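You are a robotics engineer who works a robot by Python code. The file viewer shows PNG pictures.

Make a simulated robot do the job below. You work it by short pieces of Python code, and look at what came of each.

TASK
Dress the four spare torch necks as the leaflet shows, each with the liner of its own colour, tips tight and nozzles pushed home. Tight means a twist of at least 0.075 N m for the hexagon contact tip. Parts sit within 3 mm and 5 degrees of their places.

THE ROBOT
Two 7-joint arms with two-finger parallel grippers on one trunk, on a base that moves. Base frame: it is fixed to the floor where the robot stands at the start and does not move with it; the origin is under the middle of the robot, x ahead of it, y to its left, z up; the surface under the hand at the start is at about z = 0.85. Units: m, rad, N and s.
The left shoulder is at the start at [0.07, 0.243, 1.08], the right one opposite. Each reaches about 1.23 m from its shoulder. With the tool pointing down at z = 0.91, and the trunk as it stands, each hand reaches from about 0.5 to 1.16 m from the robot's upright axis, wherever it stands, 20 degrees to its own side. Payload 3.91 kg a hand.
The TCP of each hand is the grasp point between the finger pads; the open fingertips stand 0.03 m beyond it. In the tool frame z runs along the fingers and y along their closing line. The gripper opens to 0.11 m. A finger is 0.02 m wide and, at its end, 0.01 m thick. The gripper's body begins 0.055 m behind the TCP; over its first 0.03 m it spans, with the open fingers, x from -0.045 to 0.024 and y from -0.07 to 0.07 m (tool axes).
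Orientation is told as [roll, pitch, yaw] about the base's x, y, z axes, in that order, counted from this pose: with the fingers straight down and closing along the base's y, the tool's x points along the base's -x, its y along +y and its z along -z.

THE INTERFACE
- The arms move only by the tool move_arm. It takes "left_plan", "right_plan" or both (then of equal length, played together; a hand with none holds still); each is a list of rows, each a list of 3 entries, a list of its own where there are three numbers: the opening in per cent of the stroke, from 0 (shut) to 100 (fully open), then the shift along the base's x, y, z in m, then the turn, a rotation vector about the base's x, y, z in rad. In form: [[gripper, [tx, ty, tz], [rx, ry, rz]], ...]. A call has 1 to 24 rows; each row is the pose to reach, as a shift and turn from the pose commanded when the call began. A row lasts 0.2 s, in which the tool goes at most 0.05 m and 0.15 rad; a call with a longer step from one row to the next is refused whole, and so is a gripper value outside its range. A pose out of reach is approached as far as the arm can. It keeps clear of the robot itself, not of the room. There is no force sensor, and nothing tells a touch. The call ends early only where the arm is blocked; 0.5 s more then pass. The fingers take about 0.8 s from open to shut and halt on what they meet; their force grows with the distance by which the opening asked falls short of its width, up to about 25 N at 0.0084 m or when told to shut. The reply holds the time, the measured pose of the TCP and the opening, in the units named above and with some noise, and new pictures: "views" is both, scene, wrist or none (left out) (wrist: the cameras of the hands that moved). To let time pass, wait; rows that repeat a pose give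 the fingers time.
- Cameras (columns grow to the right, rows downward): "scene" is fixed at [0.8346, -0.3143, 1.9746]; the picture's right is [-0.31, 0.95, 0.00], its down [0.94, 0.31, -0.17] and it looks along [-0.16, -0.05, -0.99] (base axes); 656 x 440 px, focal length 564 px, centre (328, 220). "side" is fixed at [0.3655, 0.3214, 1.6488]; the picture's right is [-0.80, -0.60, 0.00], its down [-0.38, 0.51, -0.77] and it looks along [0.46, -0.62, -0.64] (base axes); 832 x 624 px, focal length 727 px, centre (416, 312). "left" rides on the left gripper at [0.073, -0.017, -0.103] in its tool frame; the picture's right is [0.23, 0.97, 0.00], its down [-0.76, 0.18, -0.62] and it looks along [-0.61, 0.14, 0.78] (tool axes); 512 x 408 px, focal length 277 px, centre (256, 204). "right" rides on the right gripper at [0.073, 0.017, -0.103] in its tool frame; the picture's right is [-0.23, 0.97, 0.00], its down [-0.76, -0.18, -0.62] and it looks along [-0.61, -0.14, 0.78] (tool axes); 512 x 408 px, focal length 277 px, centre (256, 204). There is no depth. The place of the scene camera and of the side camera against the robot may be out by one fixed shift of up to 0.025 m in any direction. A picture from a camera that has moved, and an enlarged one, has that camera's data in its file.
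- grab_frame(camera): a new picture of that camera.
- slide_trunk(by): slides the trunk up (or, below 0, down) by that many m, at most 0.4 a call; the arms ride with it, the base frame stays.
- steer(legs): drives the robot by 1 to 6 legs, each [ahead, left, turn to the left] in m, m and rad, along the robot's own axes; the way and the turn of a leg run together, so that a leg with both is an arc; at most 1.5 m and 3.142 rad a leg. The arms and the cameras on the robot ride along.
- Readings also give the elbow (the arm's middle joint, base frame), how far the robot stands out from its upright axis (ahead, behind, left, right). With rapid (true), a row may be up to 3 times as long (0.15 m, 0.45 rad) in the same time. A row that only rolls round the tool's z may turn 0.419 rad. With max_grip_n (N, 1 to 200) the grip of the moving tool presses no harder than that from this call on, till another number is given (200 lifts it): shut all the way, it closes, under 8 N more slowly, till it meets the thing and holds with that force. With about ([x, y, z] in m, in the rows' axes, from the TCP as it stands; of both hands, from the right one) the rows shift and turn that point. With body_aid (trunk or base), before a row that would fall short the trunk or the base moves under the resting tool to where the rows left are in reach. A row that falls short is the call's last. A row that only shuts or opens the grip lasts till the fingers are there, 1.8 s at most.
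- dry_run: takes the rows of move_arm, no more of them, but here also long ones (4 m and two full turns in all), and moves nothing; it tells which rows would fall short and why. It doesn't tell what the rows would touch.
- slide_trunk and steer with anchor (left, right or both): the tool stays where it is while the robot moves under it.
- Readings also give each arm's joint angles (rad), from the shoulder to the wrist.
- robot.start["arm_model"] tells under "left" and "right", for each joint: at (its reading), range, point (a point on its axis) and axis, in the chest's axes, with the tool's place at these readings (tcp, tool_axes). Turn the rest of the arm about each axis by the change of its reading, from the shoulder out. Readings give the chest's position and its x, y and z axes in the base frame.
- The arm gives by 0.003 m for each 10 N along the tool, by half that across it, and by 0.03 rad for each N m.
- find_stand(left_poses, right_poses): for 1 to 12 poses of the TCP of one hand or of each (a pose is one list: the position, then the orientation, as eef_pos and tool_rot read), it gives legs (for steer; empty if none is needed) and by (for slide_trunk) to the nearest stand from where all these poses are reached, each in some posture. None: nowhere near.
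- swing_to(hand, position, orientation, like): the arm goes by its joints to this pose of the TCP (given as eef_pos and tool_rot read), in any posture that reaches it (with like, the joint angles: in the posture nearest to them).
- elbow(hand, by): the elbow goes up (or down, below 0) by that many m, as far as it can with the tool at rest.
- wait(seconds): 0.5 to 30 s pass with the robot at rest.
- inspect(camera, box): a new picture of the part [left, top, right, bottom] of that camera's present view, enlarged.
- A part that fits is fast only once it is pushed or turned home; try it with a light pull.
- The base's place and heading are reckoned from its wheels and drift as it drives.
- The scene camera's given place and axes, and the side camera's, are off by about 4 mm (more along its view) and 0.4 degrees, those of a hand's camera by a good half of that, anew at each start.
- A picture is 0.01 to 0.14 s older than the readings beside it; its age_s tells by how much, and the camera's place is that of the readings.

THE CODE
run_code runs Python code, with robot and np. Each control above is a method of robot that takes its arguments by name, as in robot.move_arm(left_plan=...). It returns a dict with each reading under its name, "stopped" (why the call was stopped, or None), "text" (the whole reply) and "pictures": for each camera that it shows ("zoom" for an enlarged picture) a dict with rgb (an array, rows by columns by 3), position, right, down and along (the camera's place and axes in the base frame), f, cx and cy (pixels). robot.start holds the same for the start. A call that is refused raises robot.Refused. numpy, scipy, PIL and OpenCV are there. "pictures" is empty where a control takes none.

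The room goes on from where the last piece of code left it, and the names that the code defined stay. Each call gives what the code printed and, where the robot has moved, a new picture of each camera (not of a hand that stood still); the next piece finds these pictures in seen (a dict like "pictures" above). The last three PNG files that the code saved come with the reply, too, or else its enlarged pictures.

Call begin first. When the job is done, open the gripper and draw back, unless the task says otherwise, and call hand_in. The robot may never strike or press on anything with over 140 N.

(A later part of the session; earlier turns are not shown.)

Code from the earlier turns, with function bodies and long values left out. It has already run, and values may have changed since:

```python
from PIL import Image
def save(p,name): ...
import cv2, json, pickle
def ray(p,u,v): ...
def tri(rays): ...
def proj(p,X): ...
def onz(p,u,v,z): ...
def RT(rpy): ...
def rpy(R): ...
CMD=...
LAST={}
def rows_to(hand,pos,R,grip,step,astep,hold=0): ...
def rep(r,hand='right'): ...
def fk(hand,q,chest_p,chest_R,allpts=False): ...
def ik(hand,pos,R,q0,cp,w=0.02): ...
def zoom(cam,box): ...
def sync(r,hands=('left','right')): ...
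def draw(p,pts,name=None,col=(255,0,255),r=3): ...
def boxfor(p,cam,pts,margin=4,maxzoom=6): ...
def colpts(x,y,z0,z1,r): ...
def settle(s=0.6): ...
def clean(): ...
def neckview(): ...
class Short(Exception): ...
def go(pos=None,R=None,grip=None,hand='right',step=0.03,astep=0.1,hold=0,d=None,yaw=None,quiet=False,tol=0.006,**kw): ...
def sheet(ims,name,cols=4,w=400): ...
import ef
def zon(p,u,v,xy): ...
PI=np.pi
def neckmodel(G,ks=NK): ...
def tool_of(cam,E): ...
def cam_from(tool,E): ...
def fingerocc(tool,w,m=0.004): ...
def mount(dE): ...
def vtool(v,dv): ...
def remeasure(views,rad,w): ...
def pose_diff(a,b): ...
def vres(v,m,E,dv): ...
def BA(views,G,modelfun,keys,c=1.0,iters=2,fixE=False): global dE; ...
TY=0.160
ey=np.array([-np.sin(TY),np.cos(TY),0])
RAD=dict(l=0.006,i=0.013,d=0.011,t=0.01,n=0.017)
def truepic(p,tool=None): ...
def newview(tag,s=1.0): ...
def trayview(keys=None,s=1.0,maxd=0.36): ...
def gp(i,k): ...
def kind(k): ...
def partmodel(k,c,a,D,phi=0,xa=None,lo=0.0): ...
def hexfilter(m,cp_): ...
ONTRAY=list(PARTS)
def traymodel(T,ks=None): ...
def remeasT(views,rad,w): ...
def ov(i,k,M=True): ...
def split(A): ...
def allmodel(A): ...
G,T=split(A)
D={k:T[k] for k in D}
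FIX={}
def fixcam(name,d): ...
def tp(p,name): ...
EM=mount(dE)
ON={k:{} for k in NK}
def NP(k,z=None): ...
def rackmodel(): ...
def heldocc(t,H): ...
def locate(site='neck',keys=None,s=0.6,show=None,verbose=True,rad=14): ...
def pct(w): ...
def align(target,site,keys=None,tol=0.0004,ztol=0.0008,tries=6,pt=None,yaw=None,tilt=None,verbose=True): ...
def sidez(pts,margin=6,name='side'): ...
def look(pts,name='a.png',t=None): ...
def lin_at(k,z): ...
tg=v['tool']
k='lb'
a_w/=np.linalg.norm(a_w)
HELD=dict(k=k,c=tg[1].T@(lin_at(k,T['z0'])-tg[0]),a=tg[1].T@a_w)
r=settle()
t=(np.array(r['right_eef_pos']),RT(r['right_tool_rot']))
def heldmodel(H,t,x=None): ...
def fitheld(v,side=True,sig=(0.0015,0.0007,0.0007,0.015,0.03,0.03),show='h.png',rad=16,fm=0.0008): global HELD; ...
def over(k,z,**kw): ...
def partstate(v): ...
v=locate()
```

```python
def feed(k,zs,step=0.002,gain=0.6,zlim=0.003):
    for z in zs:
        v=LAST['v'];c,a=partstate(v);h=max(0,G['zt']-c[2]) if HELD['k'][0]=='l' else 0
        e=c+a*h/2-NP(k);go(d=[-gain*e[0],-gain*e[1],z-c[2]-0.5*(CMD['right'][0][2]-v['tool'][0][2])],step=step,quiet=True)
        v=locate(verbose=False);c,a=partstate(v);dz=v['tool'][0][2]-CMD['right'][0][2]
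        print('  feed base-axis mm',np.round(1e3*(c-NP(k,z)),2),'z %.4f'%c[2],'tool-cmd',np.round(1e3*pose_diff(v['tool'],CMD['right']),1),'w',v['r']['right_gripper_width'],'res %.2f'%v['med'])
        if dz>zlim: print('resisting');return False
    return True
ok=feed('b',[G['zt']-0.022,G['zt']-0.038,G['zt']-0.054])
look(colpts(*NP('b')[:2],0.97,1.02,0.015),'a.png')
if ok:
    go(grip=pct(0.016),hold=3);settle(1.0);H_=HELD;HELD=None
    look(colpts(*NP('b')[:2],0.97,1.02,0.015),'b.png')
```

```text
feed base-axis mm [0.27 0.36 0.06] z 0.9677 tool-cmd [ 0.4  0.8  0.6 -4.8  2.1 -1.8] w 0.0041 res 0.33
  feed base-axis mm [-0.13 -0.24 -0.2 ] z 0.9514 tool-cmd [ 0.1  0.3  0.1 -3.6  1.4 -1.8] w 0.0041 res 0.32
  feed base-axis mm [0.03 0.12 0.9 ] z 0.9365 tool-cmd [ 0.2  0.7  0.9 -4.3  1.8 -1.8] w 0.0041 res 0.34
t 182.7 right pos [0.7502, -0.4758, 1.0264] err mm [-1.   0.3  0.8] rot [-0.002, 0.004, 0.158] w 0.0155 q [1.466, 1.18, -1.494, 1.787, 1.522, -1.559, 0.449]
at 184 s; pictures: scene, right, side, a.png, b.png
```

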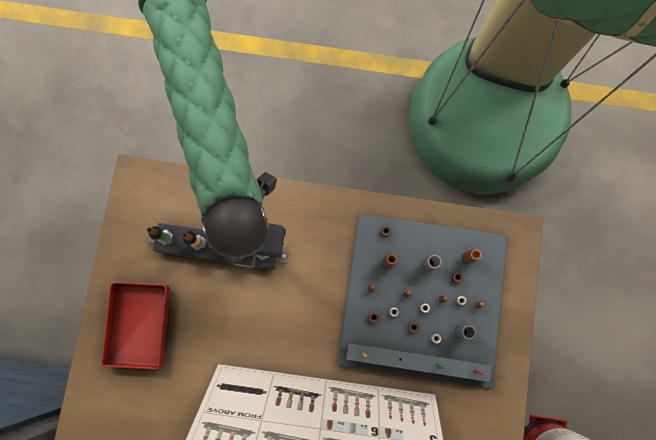

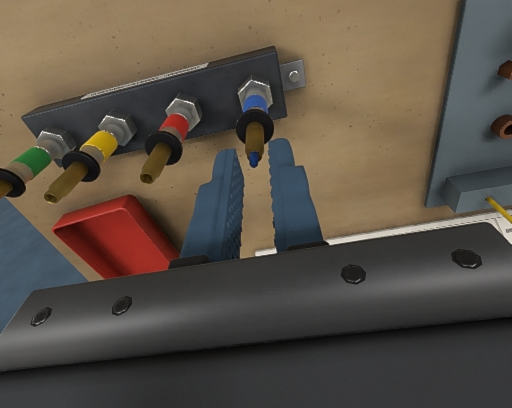

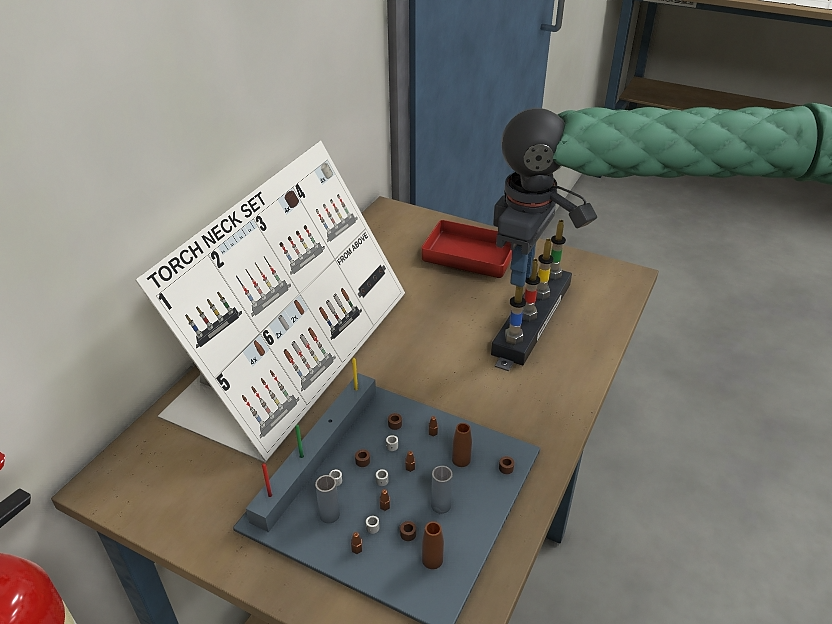

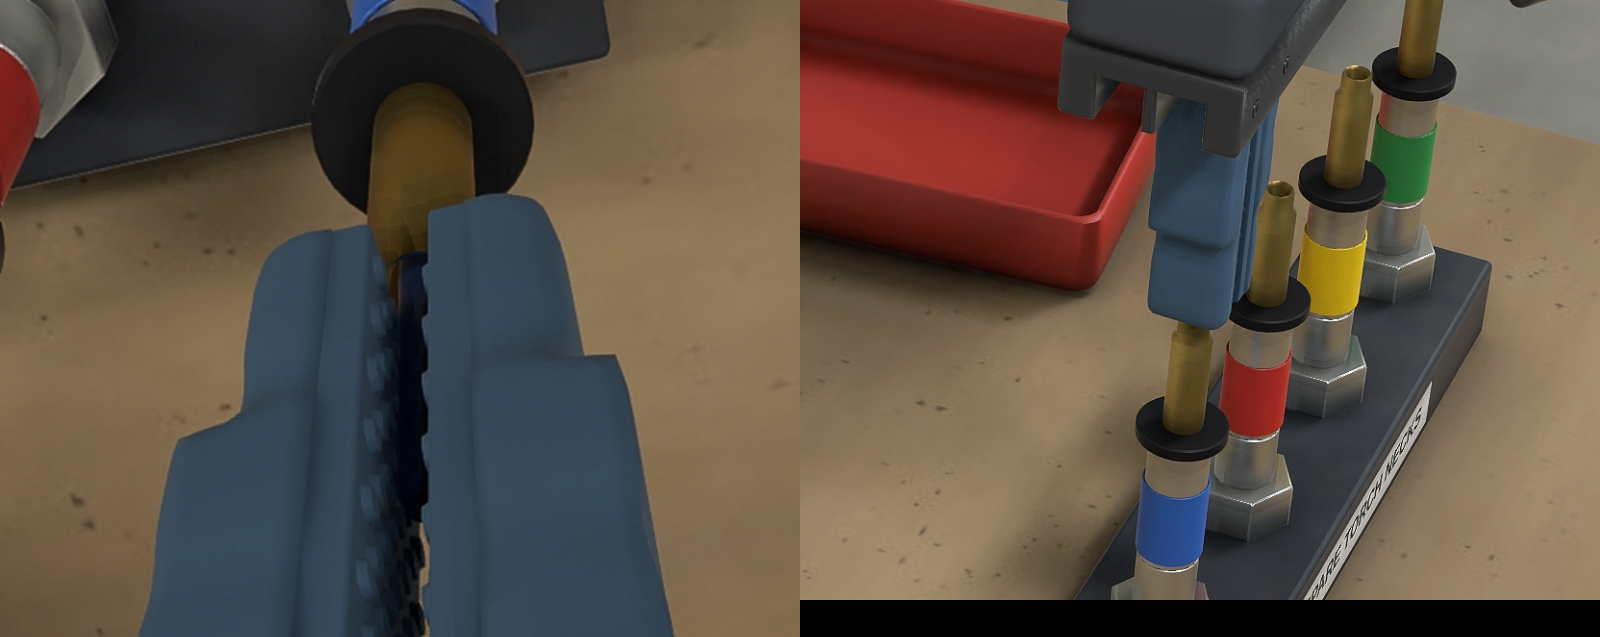

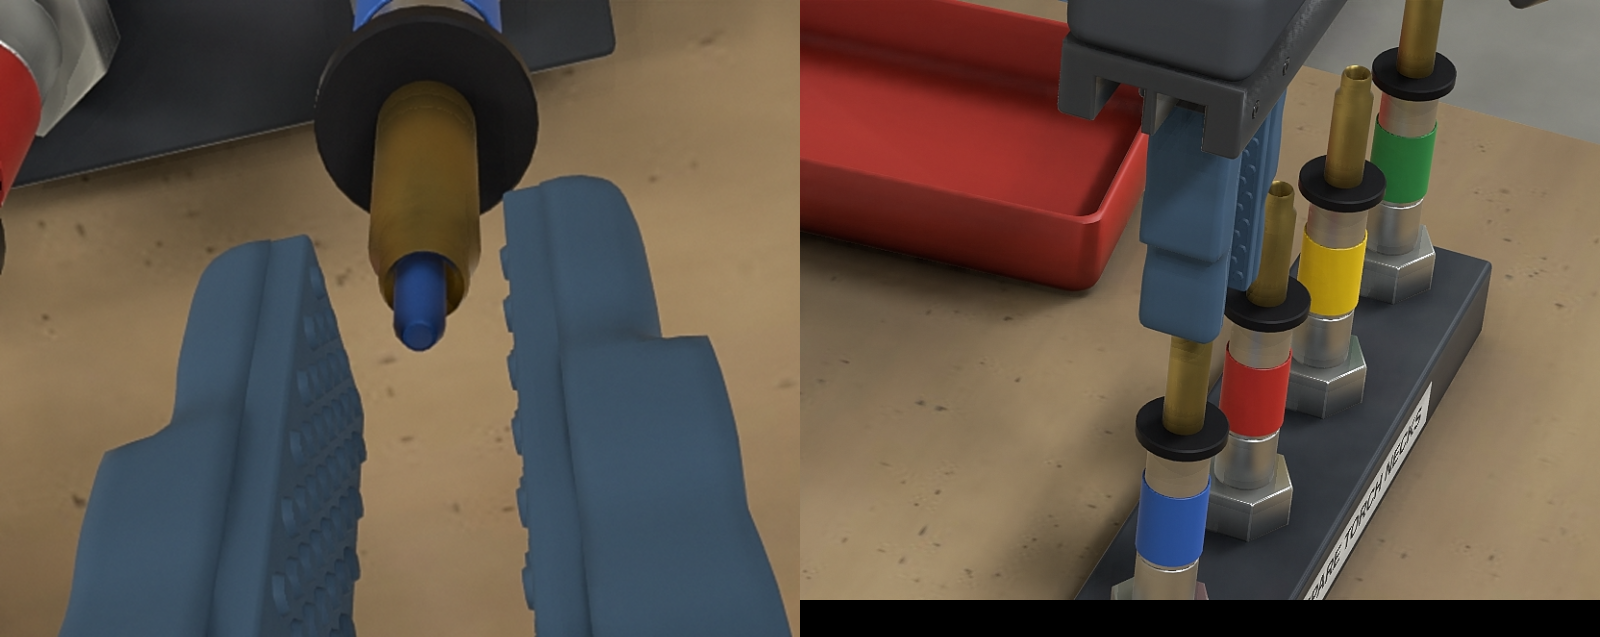

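```python
ON['b']['l']=dict(z=None)
go(d=[0,0,0.06],quiet=True)
z=sidez(colpts(*NP('b')[:2],0.97,1.0,0.012));im=draw(z,[NP('b',G['zt']+h) for h in (0,0.004,0.008,0.012)],r=1)
u=proj(z,NP('b')).astype(int);Image.fromarray(cv2.resize(im[u[1]-70:u[1]+60,u[0]-65:u[0]+65],None,fx=5,fy=5,interpolation=cv2.INTER_CUBIC)).save('a.png')
go([0.85,-0.27,1.12],RT([0,-0.75,TY]),grip=100);settle()
p=robot.grab_frame(camera='right')['pictures']['right'];clean()
```

```text
t 188.0 right pos [0.85, -0.27, 1.1184] err mm [ 0.   0.  -1.6] rot [-0.001, -0.749, 0.16] w 0.11 q [1.407, 0.99, -1.34, 1.96, 0.956, -1.171, 0.881]
at 189 s; pictures: scene, right, side, a.png
```

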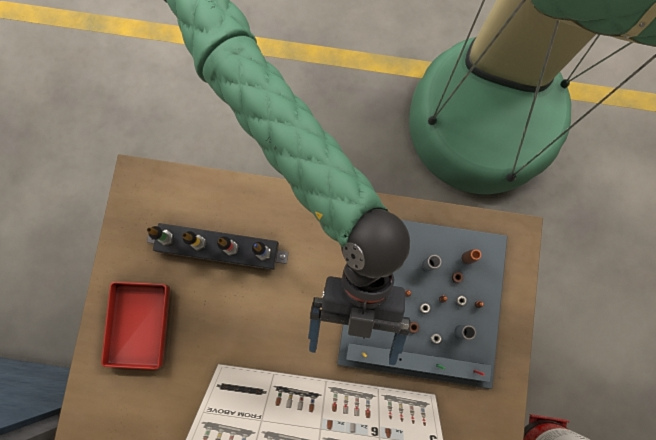

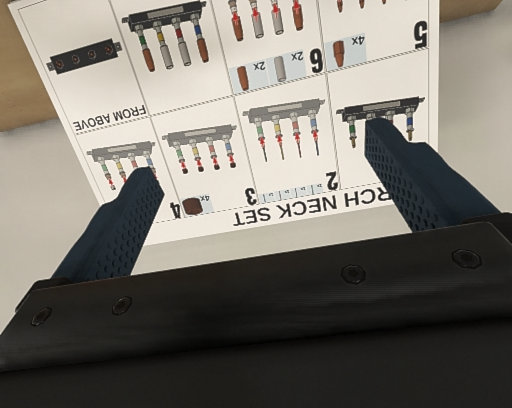

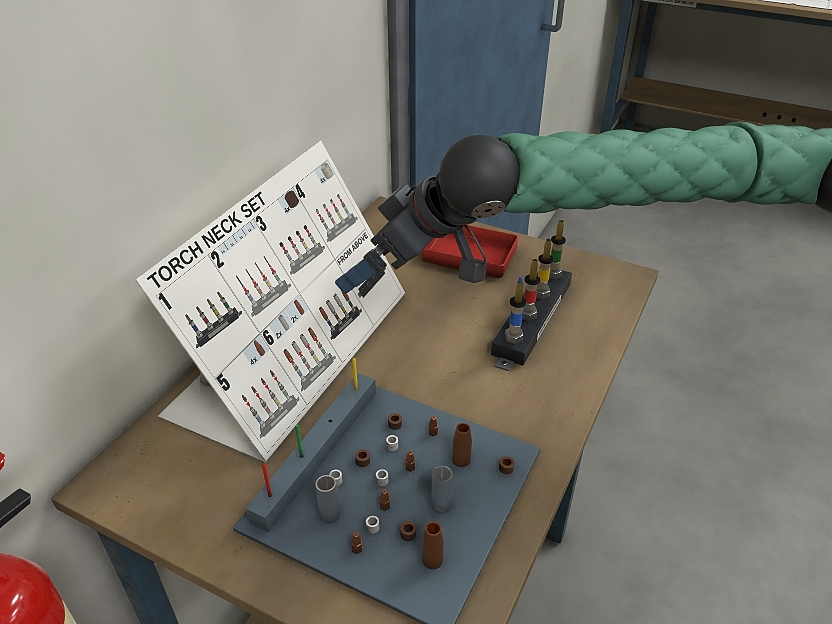

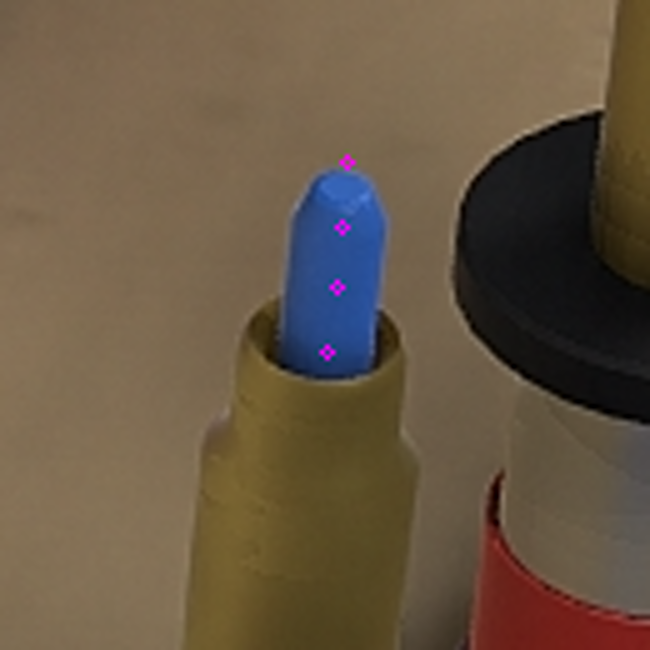

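```python
def rot180(p,k=1.6): return cv2.resize(np.asarray(p['rgb']).astype(np.uint8)[::-1,::-1],None,fx=k,fy=k,interpolation=cv2.INTER_CUBIC)
go([0.90,-0.25,1.10],RT([0,-0.75,TY]),quiet=True);settle()
p=truepic(robot.grab_frame(camera='right')['pictures']['right']);save(p,'f.png')
LP0=np.array([0.910,-0.073,0.853]);LPu=np.array([1.054,-0.049,1.12])-LP0;LPv=np.array([0.986,-0.493,0.853])-LP0
ims=[]
for a,b in((0.62,0.62),(0.62,0.86),(0.62,0.38)):
    u=proj(p,LP0+a*LPu+b*LPv);print(u);ims.append(rot180(zoom('right',[max(0,u[0]-55),max(0,u[1]-44),u[0]+55,u[1]+44])))
go([0.86,-0.17,1.04],RT([0,-0.55,TY]),quiet=True);settle()
p=truepic(robot.grab_frame(camera='right')['pictures']['right']);save(p,'g.png')
for a,b in((0.22,0.14),(0.22,0.38),(0.22,0.62)):
    u=proj(p,LP0+a*LPu+b*LPv);print(u);ims.append(rot180(zoom('right',[max(0,u[0]-55),max(0,u[1]-44),u[0]+55,u[1]+44])))
sheet(ims,'a.png',2,800);clean()
```

```text
[177.3848 154.9079]
[ 88.2641 174.5661]
[277.5236 132.8192]
[288.8542  96.9511]
[184.0516 122.231 ]
[ 91.2247 144.6221]
at 193 s; pictures: scene, right, side, f.png, g.png, a.png
```

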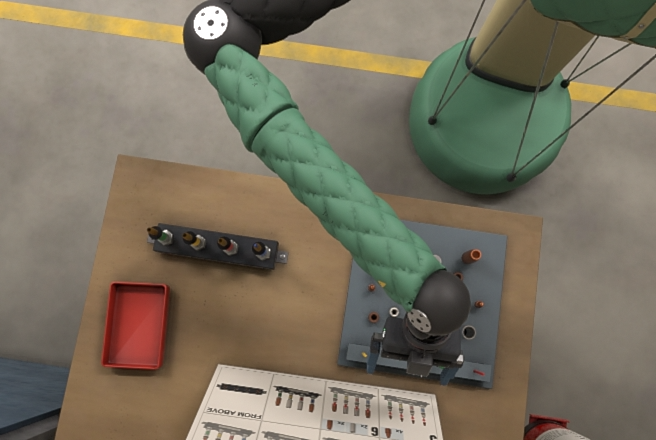

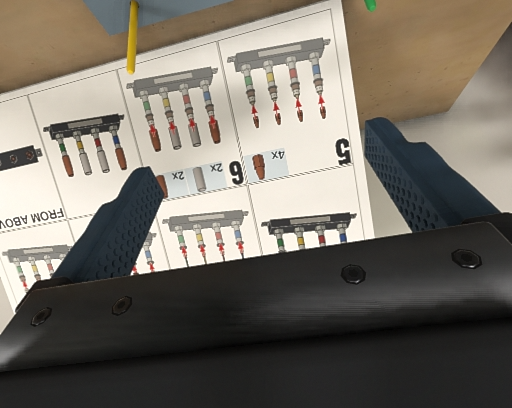

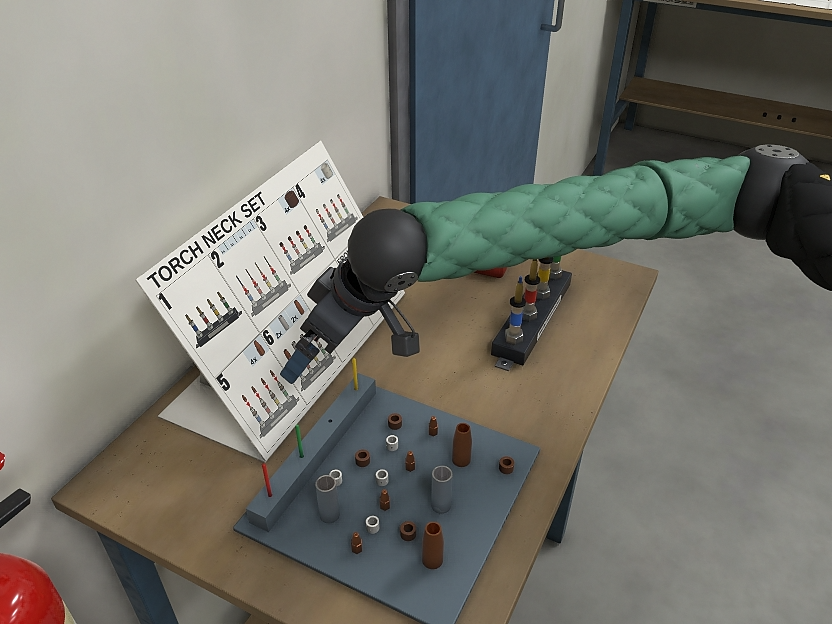

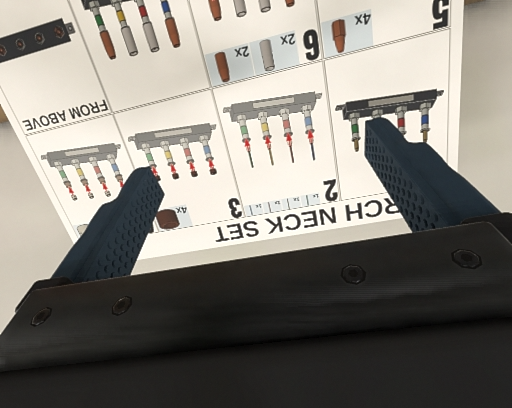

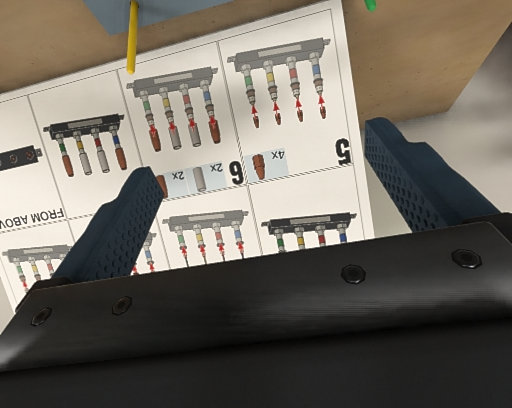

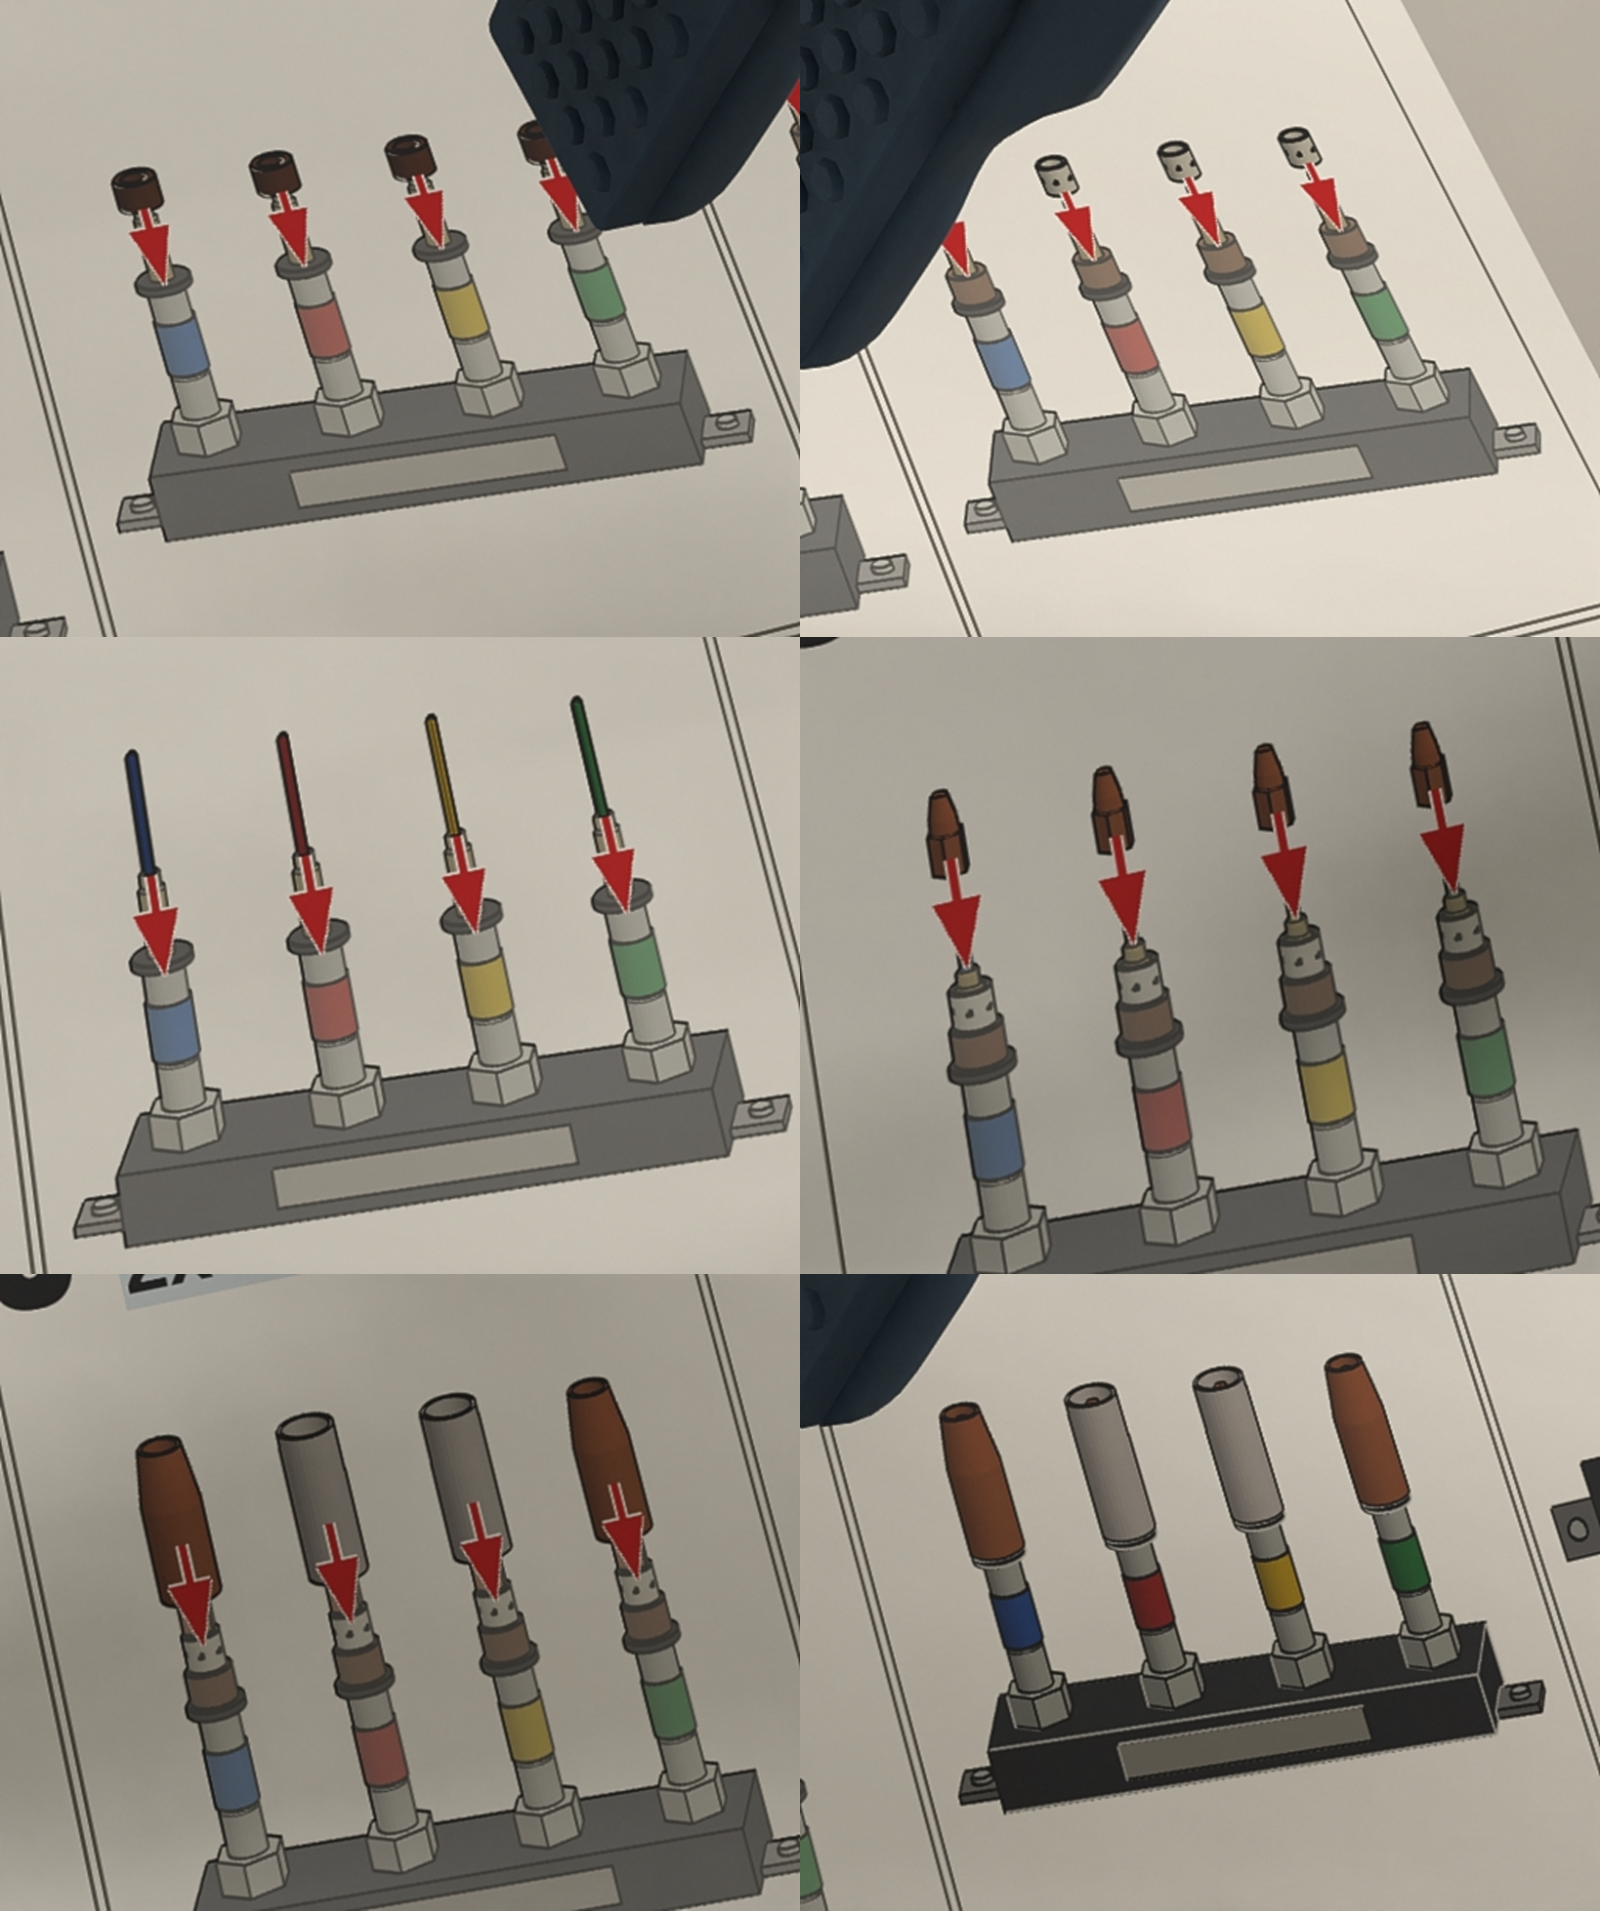

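```python
z=zoom('right',[245,70,330,138]);im=rot180(z,3);Image.fromarray(im).save('a.png')
go([0.80,-0.30,1.10],yaw=TY,grip=0,quiet=True)
X=NP('b',G['zt']+0.010+0.03)+0.003*ey
go(X+[0,0,0.02],quiet=True)
go(X+[0,0,0.003],quiet=True,step=0.006);v=align(X+[0,0,0.003],'neck',tol=0.0008)
for i in range(4):
    go(d=[0,0,-0.0015],quiet=True);v=locate();print('   fingertip over stub mm',1e3*(v['tool'][0][2]-0.03-G['zt']),'cmd',1e3*(CMD['right'][0][2]-0.03-G['zt']))
go(d=[0,0,0.05],quiet=True)
def crop(z,X,hw=65,up=70,dn=60,k=5,marks=()):
    im=draw(z,[np.array(m)-(0.5*z['right']+0.5*z['down'])*((np.array(m)-z['position'])@z['along'])/z['f']*0 for m in marks],r=1);u=proj(z,X).astype(int)
    im=np.pad(im,((200,200),(200,200),(0,0)));u=u+200
    return cv2.resize(im[u[1]-up:u[1]+dn,u[0]-hw:u[0]+hw],None,fx=k,fy=k,interpolation=cv2.INTER_CUBIC)
z=sidez(colpts(*NP('b')[:2],0.97,1.0,0.012));Image.fromarray(crop(z,NP('b'),marks=[NP('b',G['zt']+h) for h in (0,0.004,0.008,0.012)])).save('b.png');clean()
```

```text
align 0 e mm [0.48 0.71 0.24] res 0.33 sd [0.09 0.06 0.13]
  align 1 e mm [0.5  0.74 0.28] res 0.33 sd [0.09 0.06 0.13]
  align 2 e mm [-0.21 -0.21  0.49] res 0.32 sd [0.09 0.06 0.12]
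loc [ 0.7512 -0.4739  1.0315] -cmd [ 0.61  0.16  0.33 -1.64 -0.02  2.23] -read [-0.76 -0.34 -0.24] sd [0.09 0.06 0.12] res 0.33 n 967 w 0.0002
   fingertip over stub mm 11.825371748763969 cmd 11.499999999999844
loc [ 0.7511 -0.4737  1.0299] -cmd [ 0.48  0.39  0.26 -1.61 -0.23  2.28] -read [ 0.06 -0.2   0.27] sd [0.09 0.06 0.12] res 0.32 n 957 w 0.0002
   fingertip over stub mm 10.261808863155641 cmd 9.999999999999787
loc [ 0.751  -0.4733  1.0299] -cmd [ 0.45  0.83  1.74 -2.11 -1.09  2.2 ] -read [ 0.08 -0.19  0.26] sd [0.09 0.06 0.12] res 0.33 n 955 w 0.0002
   fingertip over stub mm 10.239457098192961 cmd 8.49999999999973
loc [ 0.7511 -0.4728  1.0298] -cmd [ 0.49  1.31  3.19 -2.51 -1.73  1.94] -read [-0.14 -0.4   0.43] sd [0.09 0.06 0.12] res 0.33 n 957 w 0.0002
   fingertip over stub mm 10.18817106088643 cmd 6.999999999999673
at 206 s; pictures: scene, right, side, a.png, b.png
```

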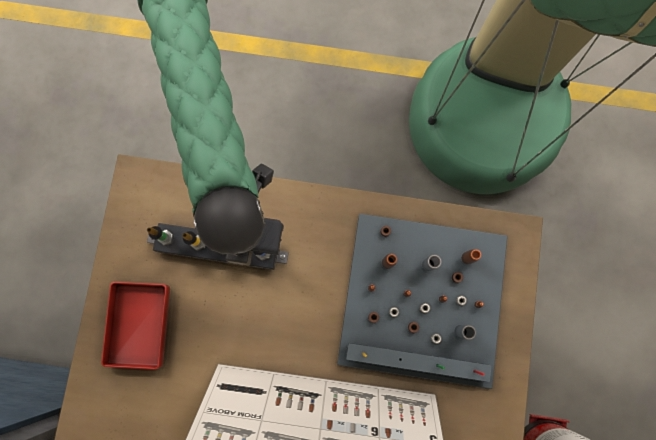

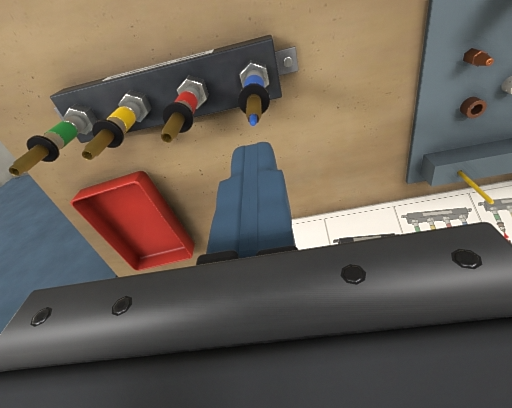

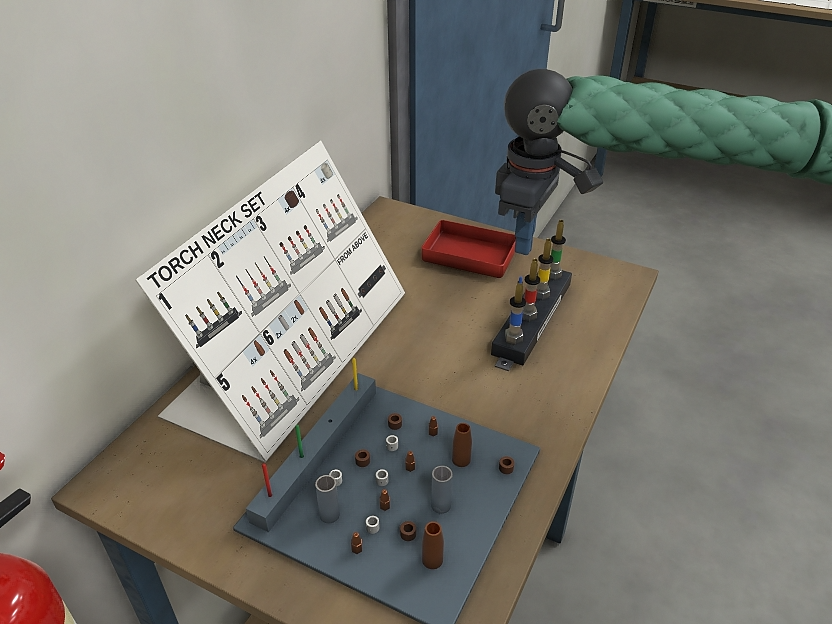

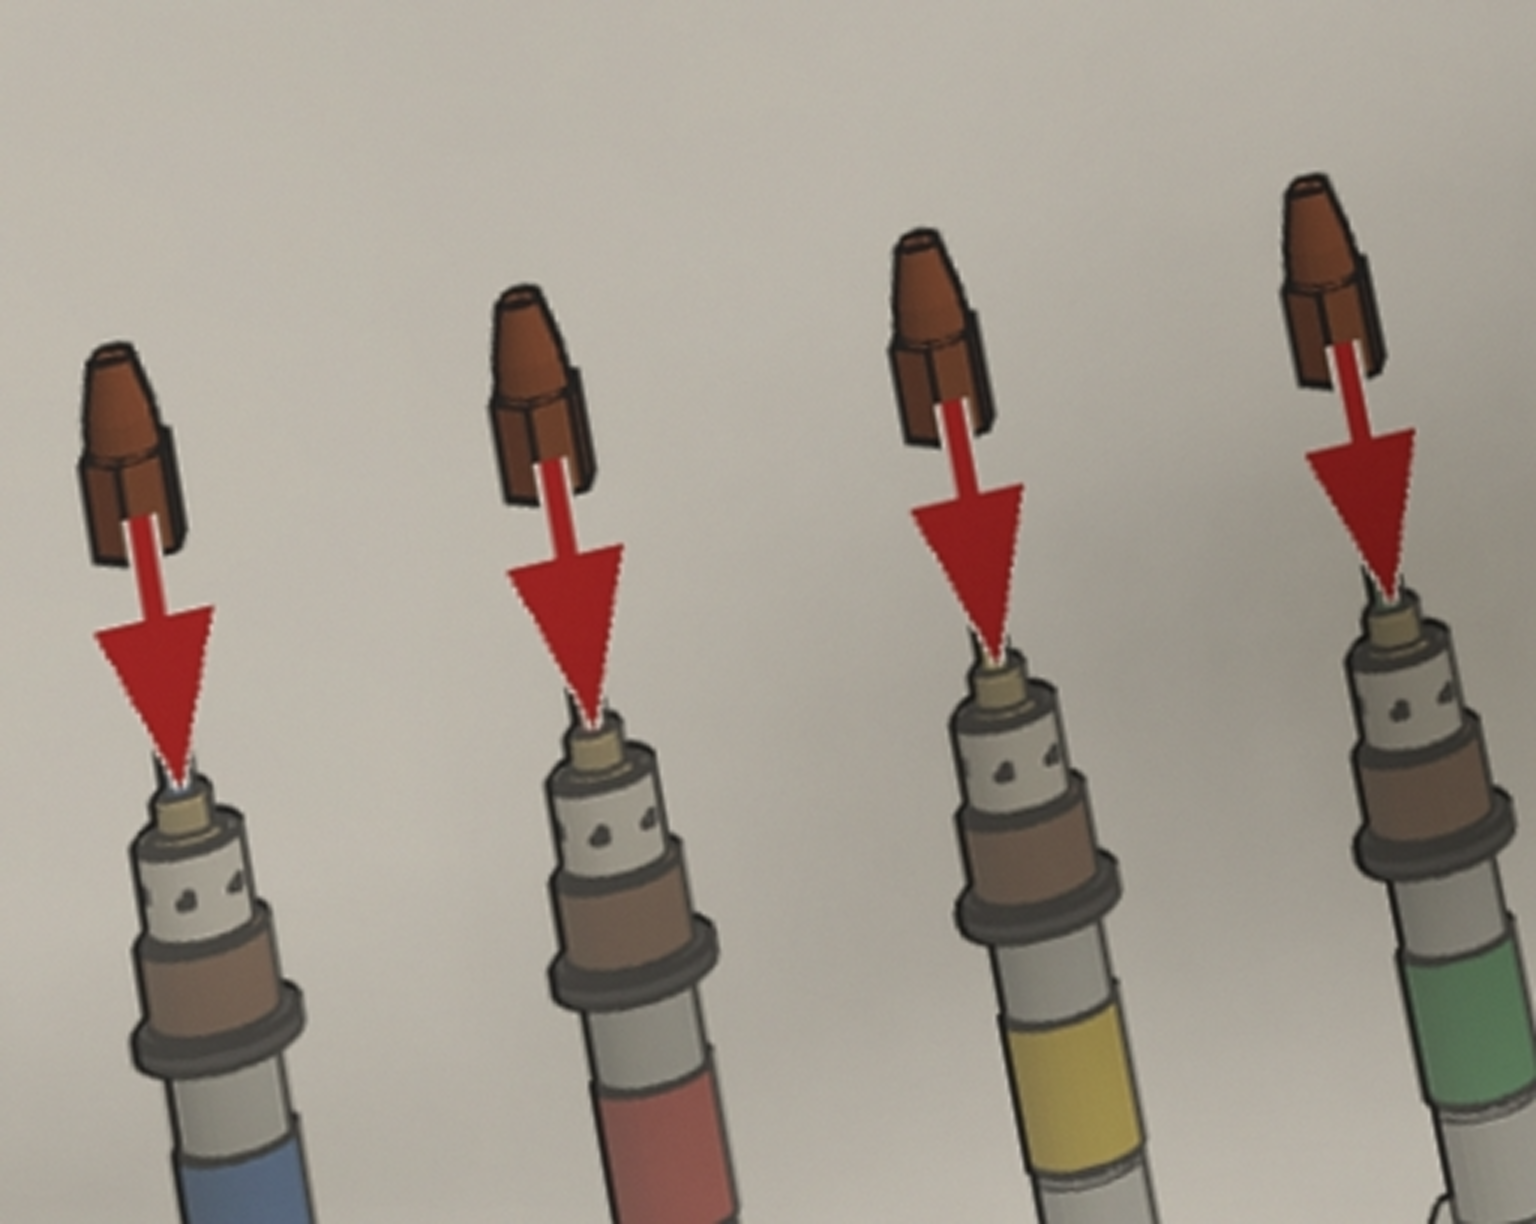

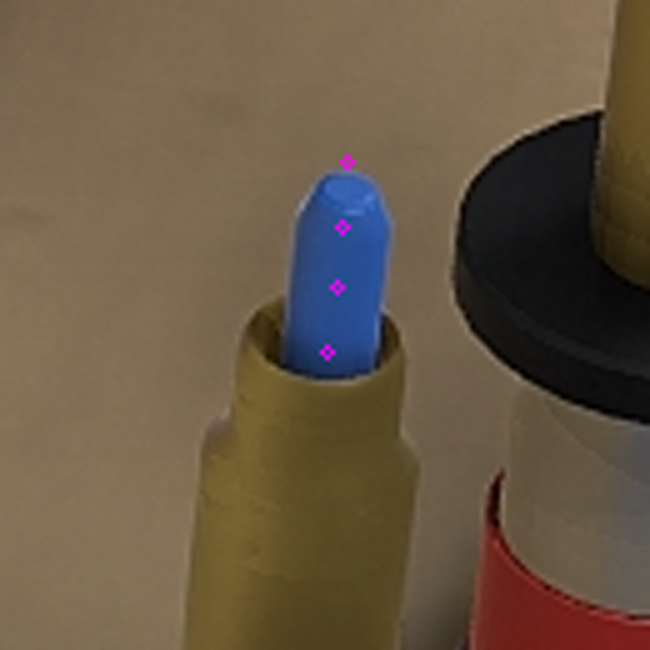

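```python
def pick_liner(k):
    global HELD
    X=lin_at(k,0.93);p=CMD['right'][0]
    go([p[0],p[1],max(p[2],1.07)],quiet=True)
    go([X[0]-0.02,X[1],1.06],yaw=TY,grip=pct(0.022),quiet=True)
    go([X[0],X[1],1.0],quiet=True)
    v=locate('tray');assert np.linalg.norm(v['tool'][0][:2]-X[:2])<0.003
    go(d=[0,0,-0.052],step=0.015,quiet=True)
    v=align(np.array([X[0],X[1],0.948]),'tray',tol=0.0005,ztol=0.0012)
    go(grip=pct(0.008),quiet=True);r=go(grip=0,hold=2,quiet=True)
    v=locate('tray');tg=v['tool'];assert 0.003<v['r']['right_gripper_width']<0.005
    a_w=np.array([T['a'+k],T['b'+k],1.]);a_w/=np.linalg.norm(a_w)
    HELD=dict(k=k,c=tg[1].T@(lin_at(k,T['z0'])-tg[0]),a=tg[1].T@a_w)
    ONTRAY.remove(k)
    go(d=[0,0,0.04],step=0.008,quiet=True)
    go(d=[-0.02,0,0.135],step=0.025,quiet=True)
def bring_liner(k):
    go(NP(k,1.125),quiet=True);go(NP(k,1.10),quiet=True)
    v=locate();fitheld(v,sig=(0.0015,0.0007,0.0003,0.015,0.03,0.03),rad=20)
def put_liner(k):
    global HELD
    v=over(k,G['zt']+0.003,ztol=0.0012)
    assert np.linalg.norm(v['e'][:2])<0.0008
    ok=feed(k,[G['zt']-0.008,G['zt']-0.022,G['zt']-0.038,G['zt']-0.054])
    assert ok
    go(grip=pct(0.016),hold=3,quiet=True);settle(1.0);HELD=None;ON[k]['l']={}
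    go(d=[0,0,0.06],quiet=True)
    z=sidez(colpts(*NP(k)[:2],0.97,1.0,0.012));Image.fromarray(crop(z,NP(k),k=3,marks=[NP(k,G['zt']+h) for h in (0,0.01)])).save('l'+k+'.png');clean()
pick_liner('lr');bring_liner('r')
```

```text
loc [ 0.8411 -0.0275  0.9985] -cmd [ 0.46 -0.28 -1.53 -2.94  1.85  2.97] -read [ 0.8  -0.01  0.21] sd [0.07 0.04 0.14] res 0.37 n 606 w 0.0221
  align 0 e mm [ 0.17 -0.05 -0.6 ] res 0.41 sd [0.04 0.03 0.12]
loc [ 0.8407 -0.0267  0.9477] -cmd [ 0.08  0.54 -0.26 -4.88  3.39  3.03] -read [-0.08  0.39  0.39] sd [0.05 0.04 0.15] res 0.38 n 457 w 0.0036
loc [ 0.7634 -0.5388  1.0996] -cmd [ 1.39  0.34 -0.43 -2.82  2.67  2.15] -read [0.77 0.46 0.18] sd [0.09 0.09 0.08] res 0.24 n 1048 w 0.0036
held lr c [-0.29 -0.01 89.4 ] a [ 0.0024 -0.0023 -1.    ] phi 0.000 dx [-0.22  0.26  0.05  0.37  0.04  0.  ] sd [ 0.17  0.1   0.29  2.31  3.81 30.  ] res 0.23 [120, 139]
at 225 s; pictures: scene, right, side, h.png
```

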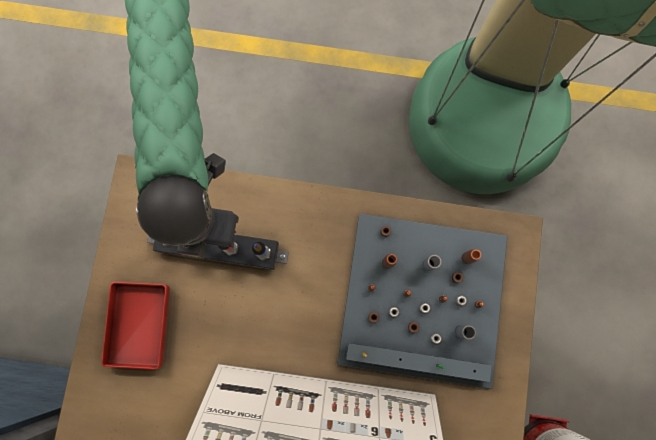

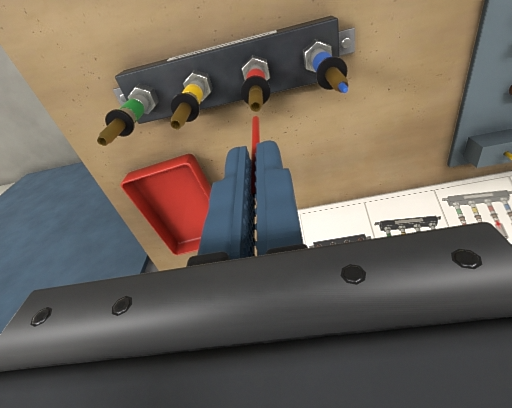

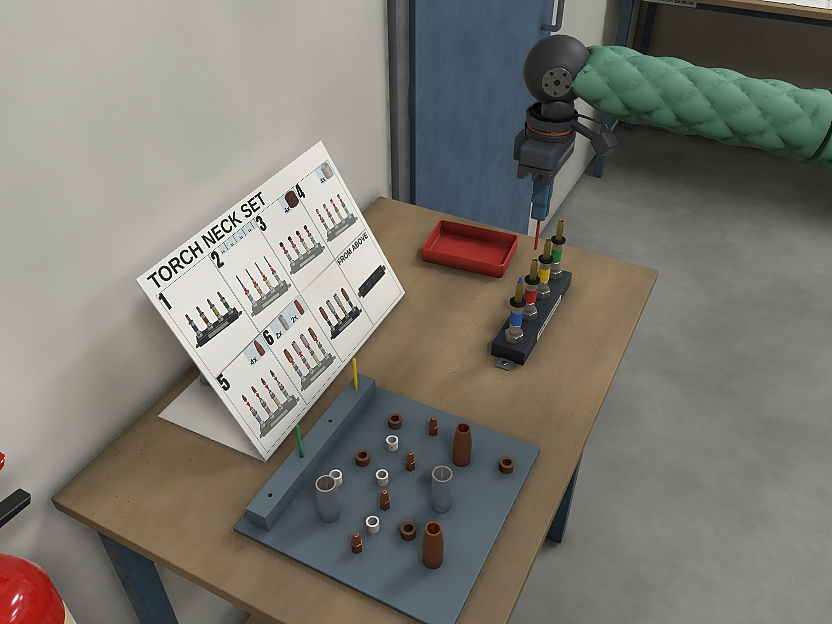

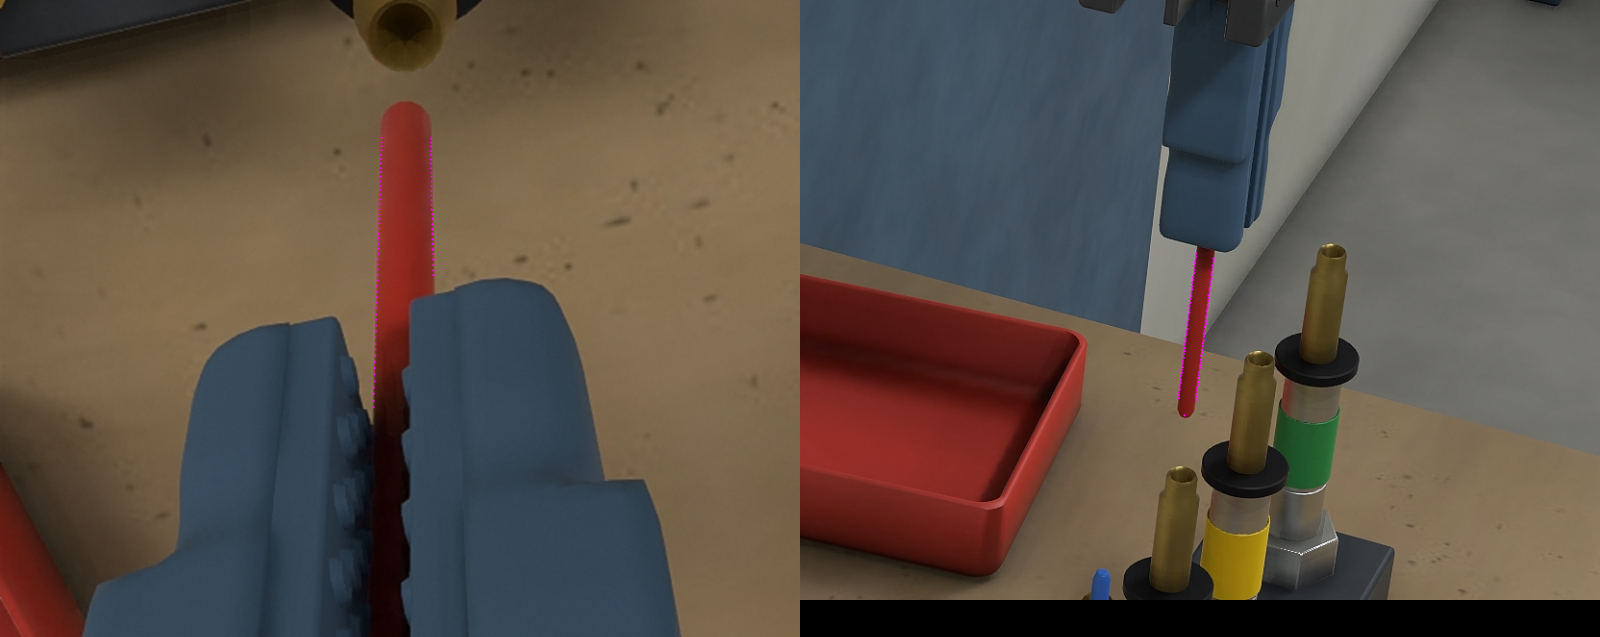

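```python
put_liner('r');pick_liner('ly');bring_liner('y')
```

```text
align 0 e mm [ 0.62 -0.11  0.72] res 0.24 sd [0.09 0.08 0.08]
  align 1 e mm [ 0.26  0.83 -0.11] res 0.24 sd [0.09 0.08 0.08]
  align 2 e mm [-0.42 -0.43 -0.01] res 0.24 sd [0.09 0.08 0.08]
  align 3 e mm [-0.82  0.47  0.14] res 0.25 sd [0.09 0.08 0.08]
  align 4 e mm [-0.82  0.49  0.15] res 0.23 sd [0.09 0.08 0.08]
  align 5 e mm [ 0.34 -0.2  -0.67] res 0.25 sd [0.09 0.08 0.08]
  feed base-axis mm [0.63 0.07 0.36] z 0.9820 tool-cmd [ 0.7  1.   0.2 -2.6  3.   2.1] w 0.0036 res 0.26
  feed base-axis mm [ 0.05 -0.42  0.25] z 0.9679 tool-cmd [ 0.5  0.5  0.3 -2.5  2.8  2.1] w 0.0036 res 0.27
  feed base-axis mm [-0.14 -0.38 -0.36] z 0.9513 tool-cmd [ 0.4  0.3 -0.2 -2.8  2.6  2.1] w 0.0036 res 0.27
  feed base-axis mm [-0.22  0.15  0.54] z 0.9362 tool-cmd [ 0.2  0.6  0.4 -2.8  2.9  1.9] w 0.0036 res 0.29
loc [ 0.8737 -0.235   0.9997] -cmd [-0.61 -0.96 -0.31 -2.25 -0.96  1.47] -read [0.69 0.08 0.05] sd [0.22 0.12 0.46] res 0.61 n 200 w 0.0216
  align 0 e mm [ 0.46  0.12 -0.63] res 0.50 sd [0.41 0.05 0.53]
Traceback (most recent call last):
  File "code34", line 12, in pick_liner
    v=locate('tray');tg=v['tool'];assert 0.003<v['r']['right_gripper_width']<0.005
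  File "code25", line 40, in locate
    x,C,res=ef.gn(lambda x:vres(v,m,EM,v['prior']+x),np.zeros(6),SIGV,[1e-5]*6,c=0.6,iters=5);dv=v['prior']+x
            ~~~~~^^^^^^^^^^^^^^^^^^^^^^^^^^^^^^^^^^^^^^^^^^^^^^^^^^^^^^^^^^^^^^^^^^^^^^^^^^^^
  File "code25", line 40, in <lambda>
    x,C,res=ef.gn(lambda x:vres(v,m,EM,v['prior']+x),np.zeros(6),SIGV,[1e-5]*6,c=0.6,iters=5);dv=v['prior']+x
                           ~~~~^^^^^^^^^^^^^^^^^^^^^
  File "code19", line 8, in vres
    return np.concatenate([ef.resid(M,m,cam,p) for M,p in zip(v['M'],v['pics'])])
           ~~~~~~~~~~~~~~^^^^^^^^^^^^^^^^^^^^^^^^^^^^^^^^^^^^^^^^^^^^^^^^^^^^^^^^
ValueError: need at least one array to concatenate
at 255 s; pictures: scene, right, side, lr.png
```

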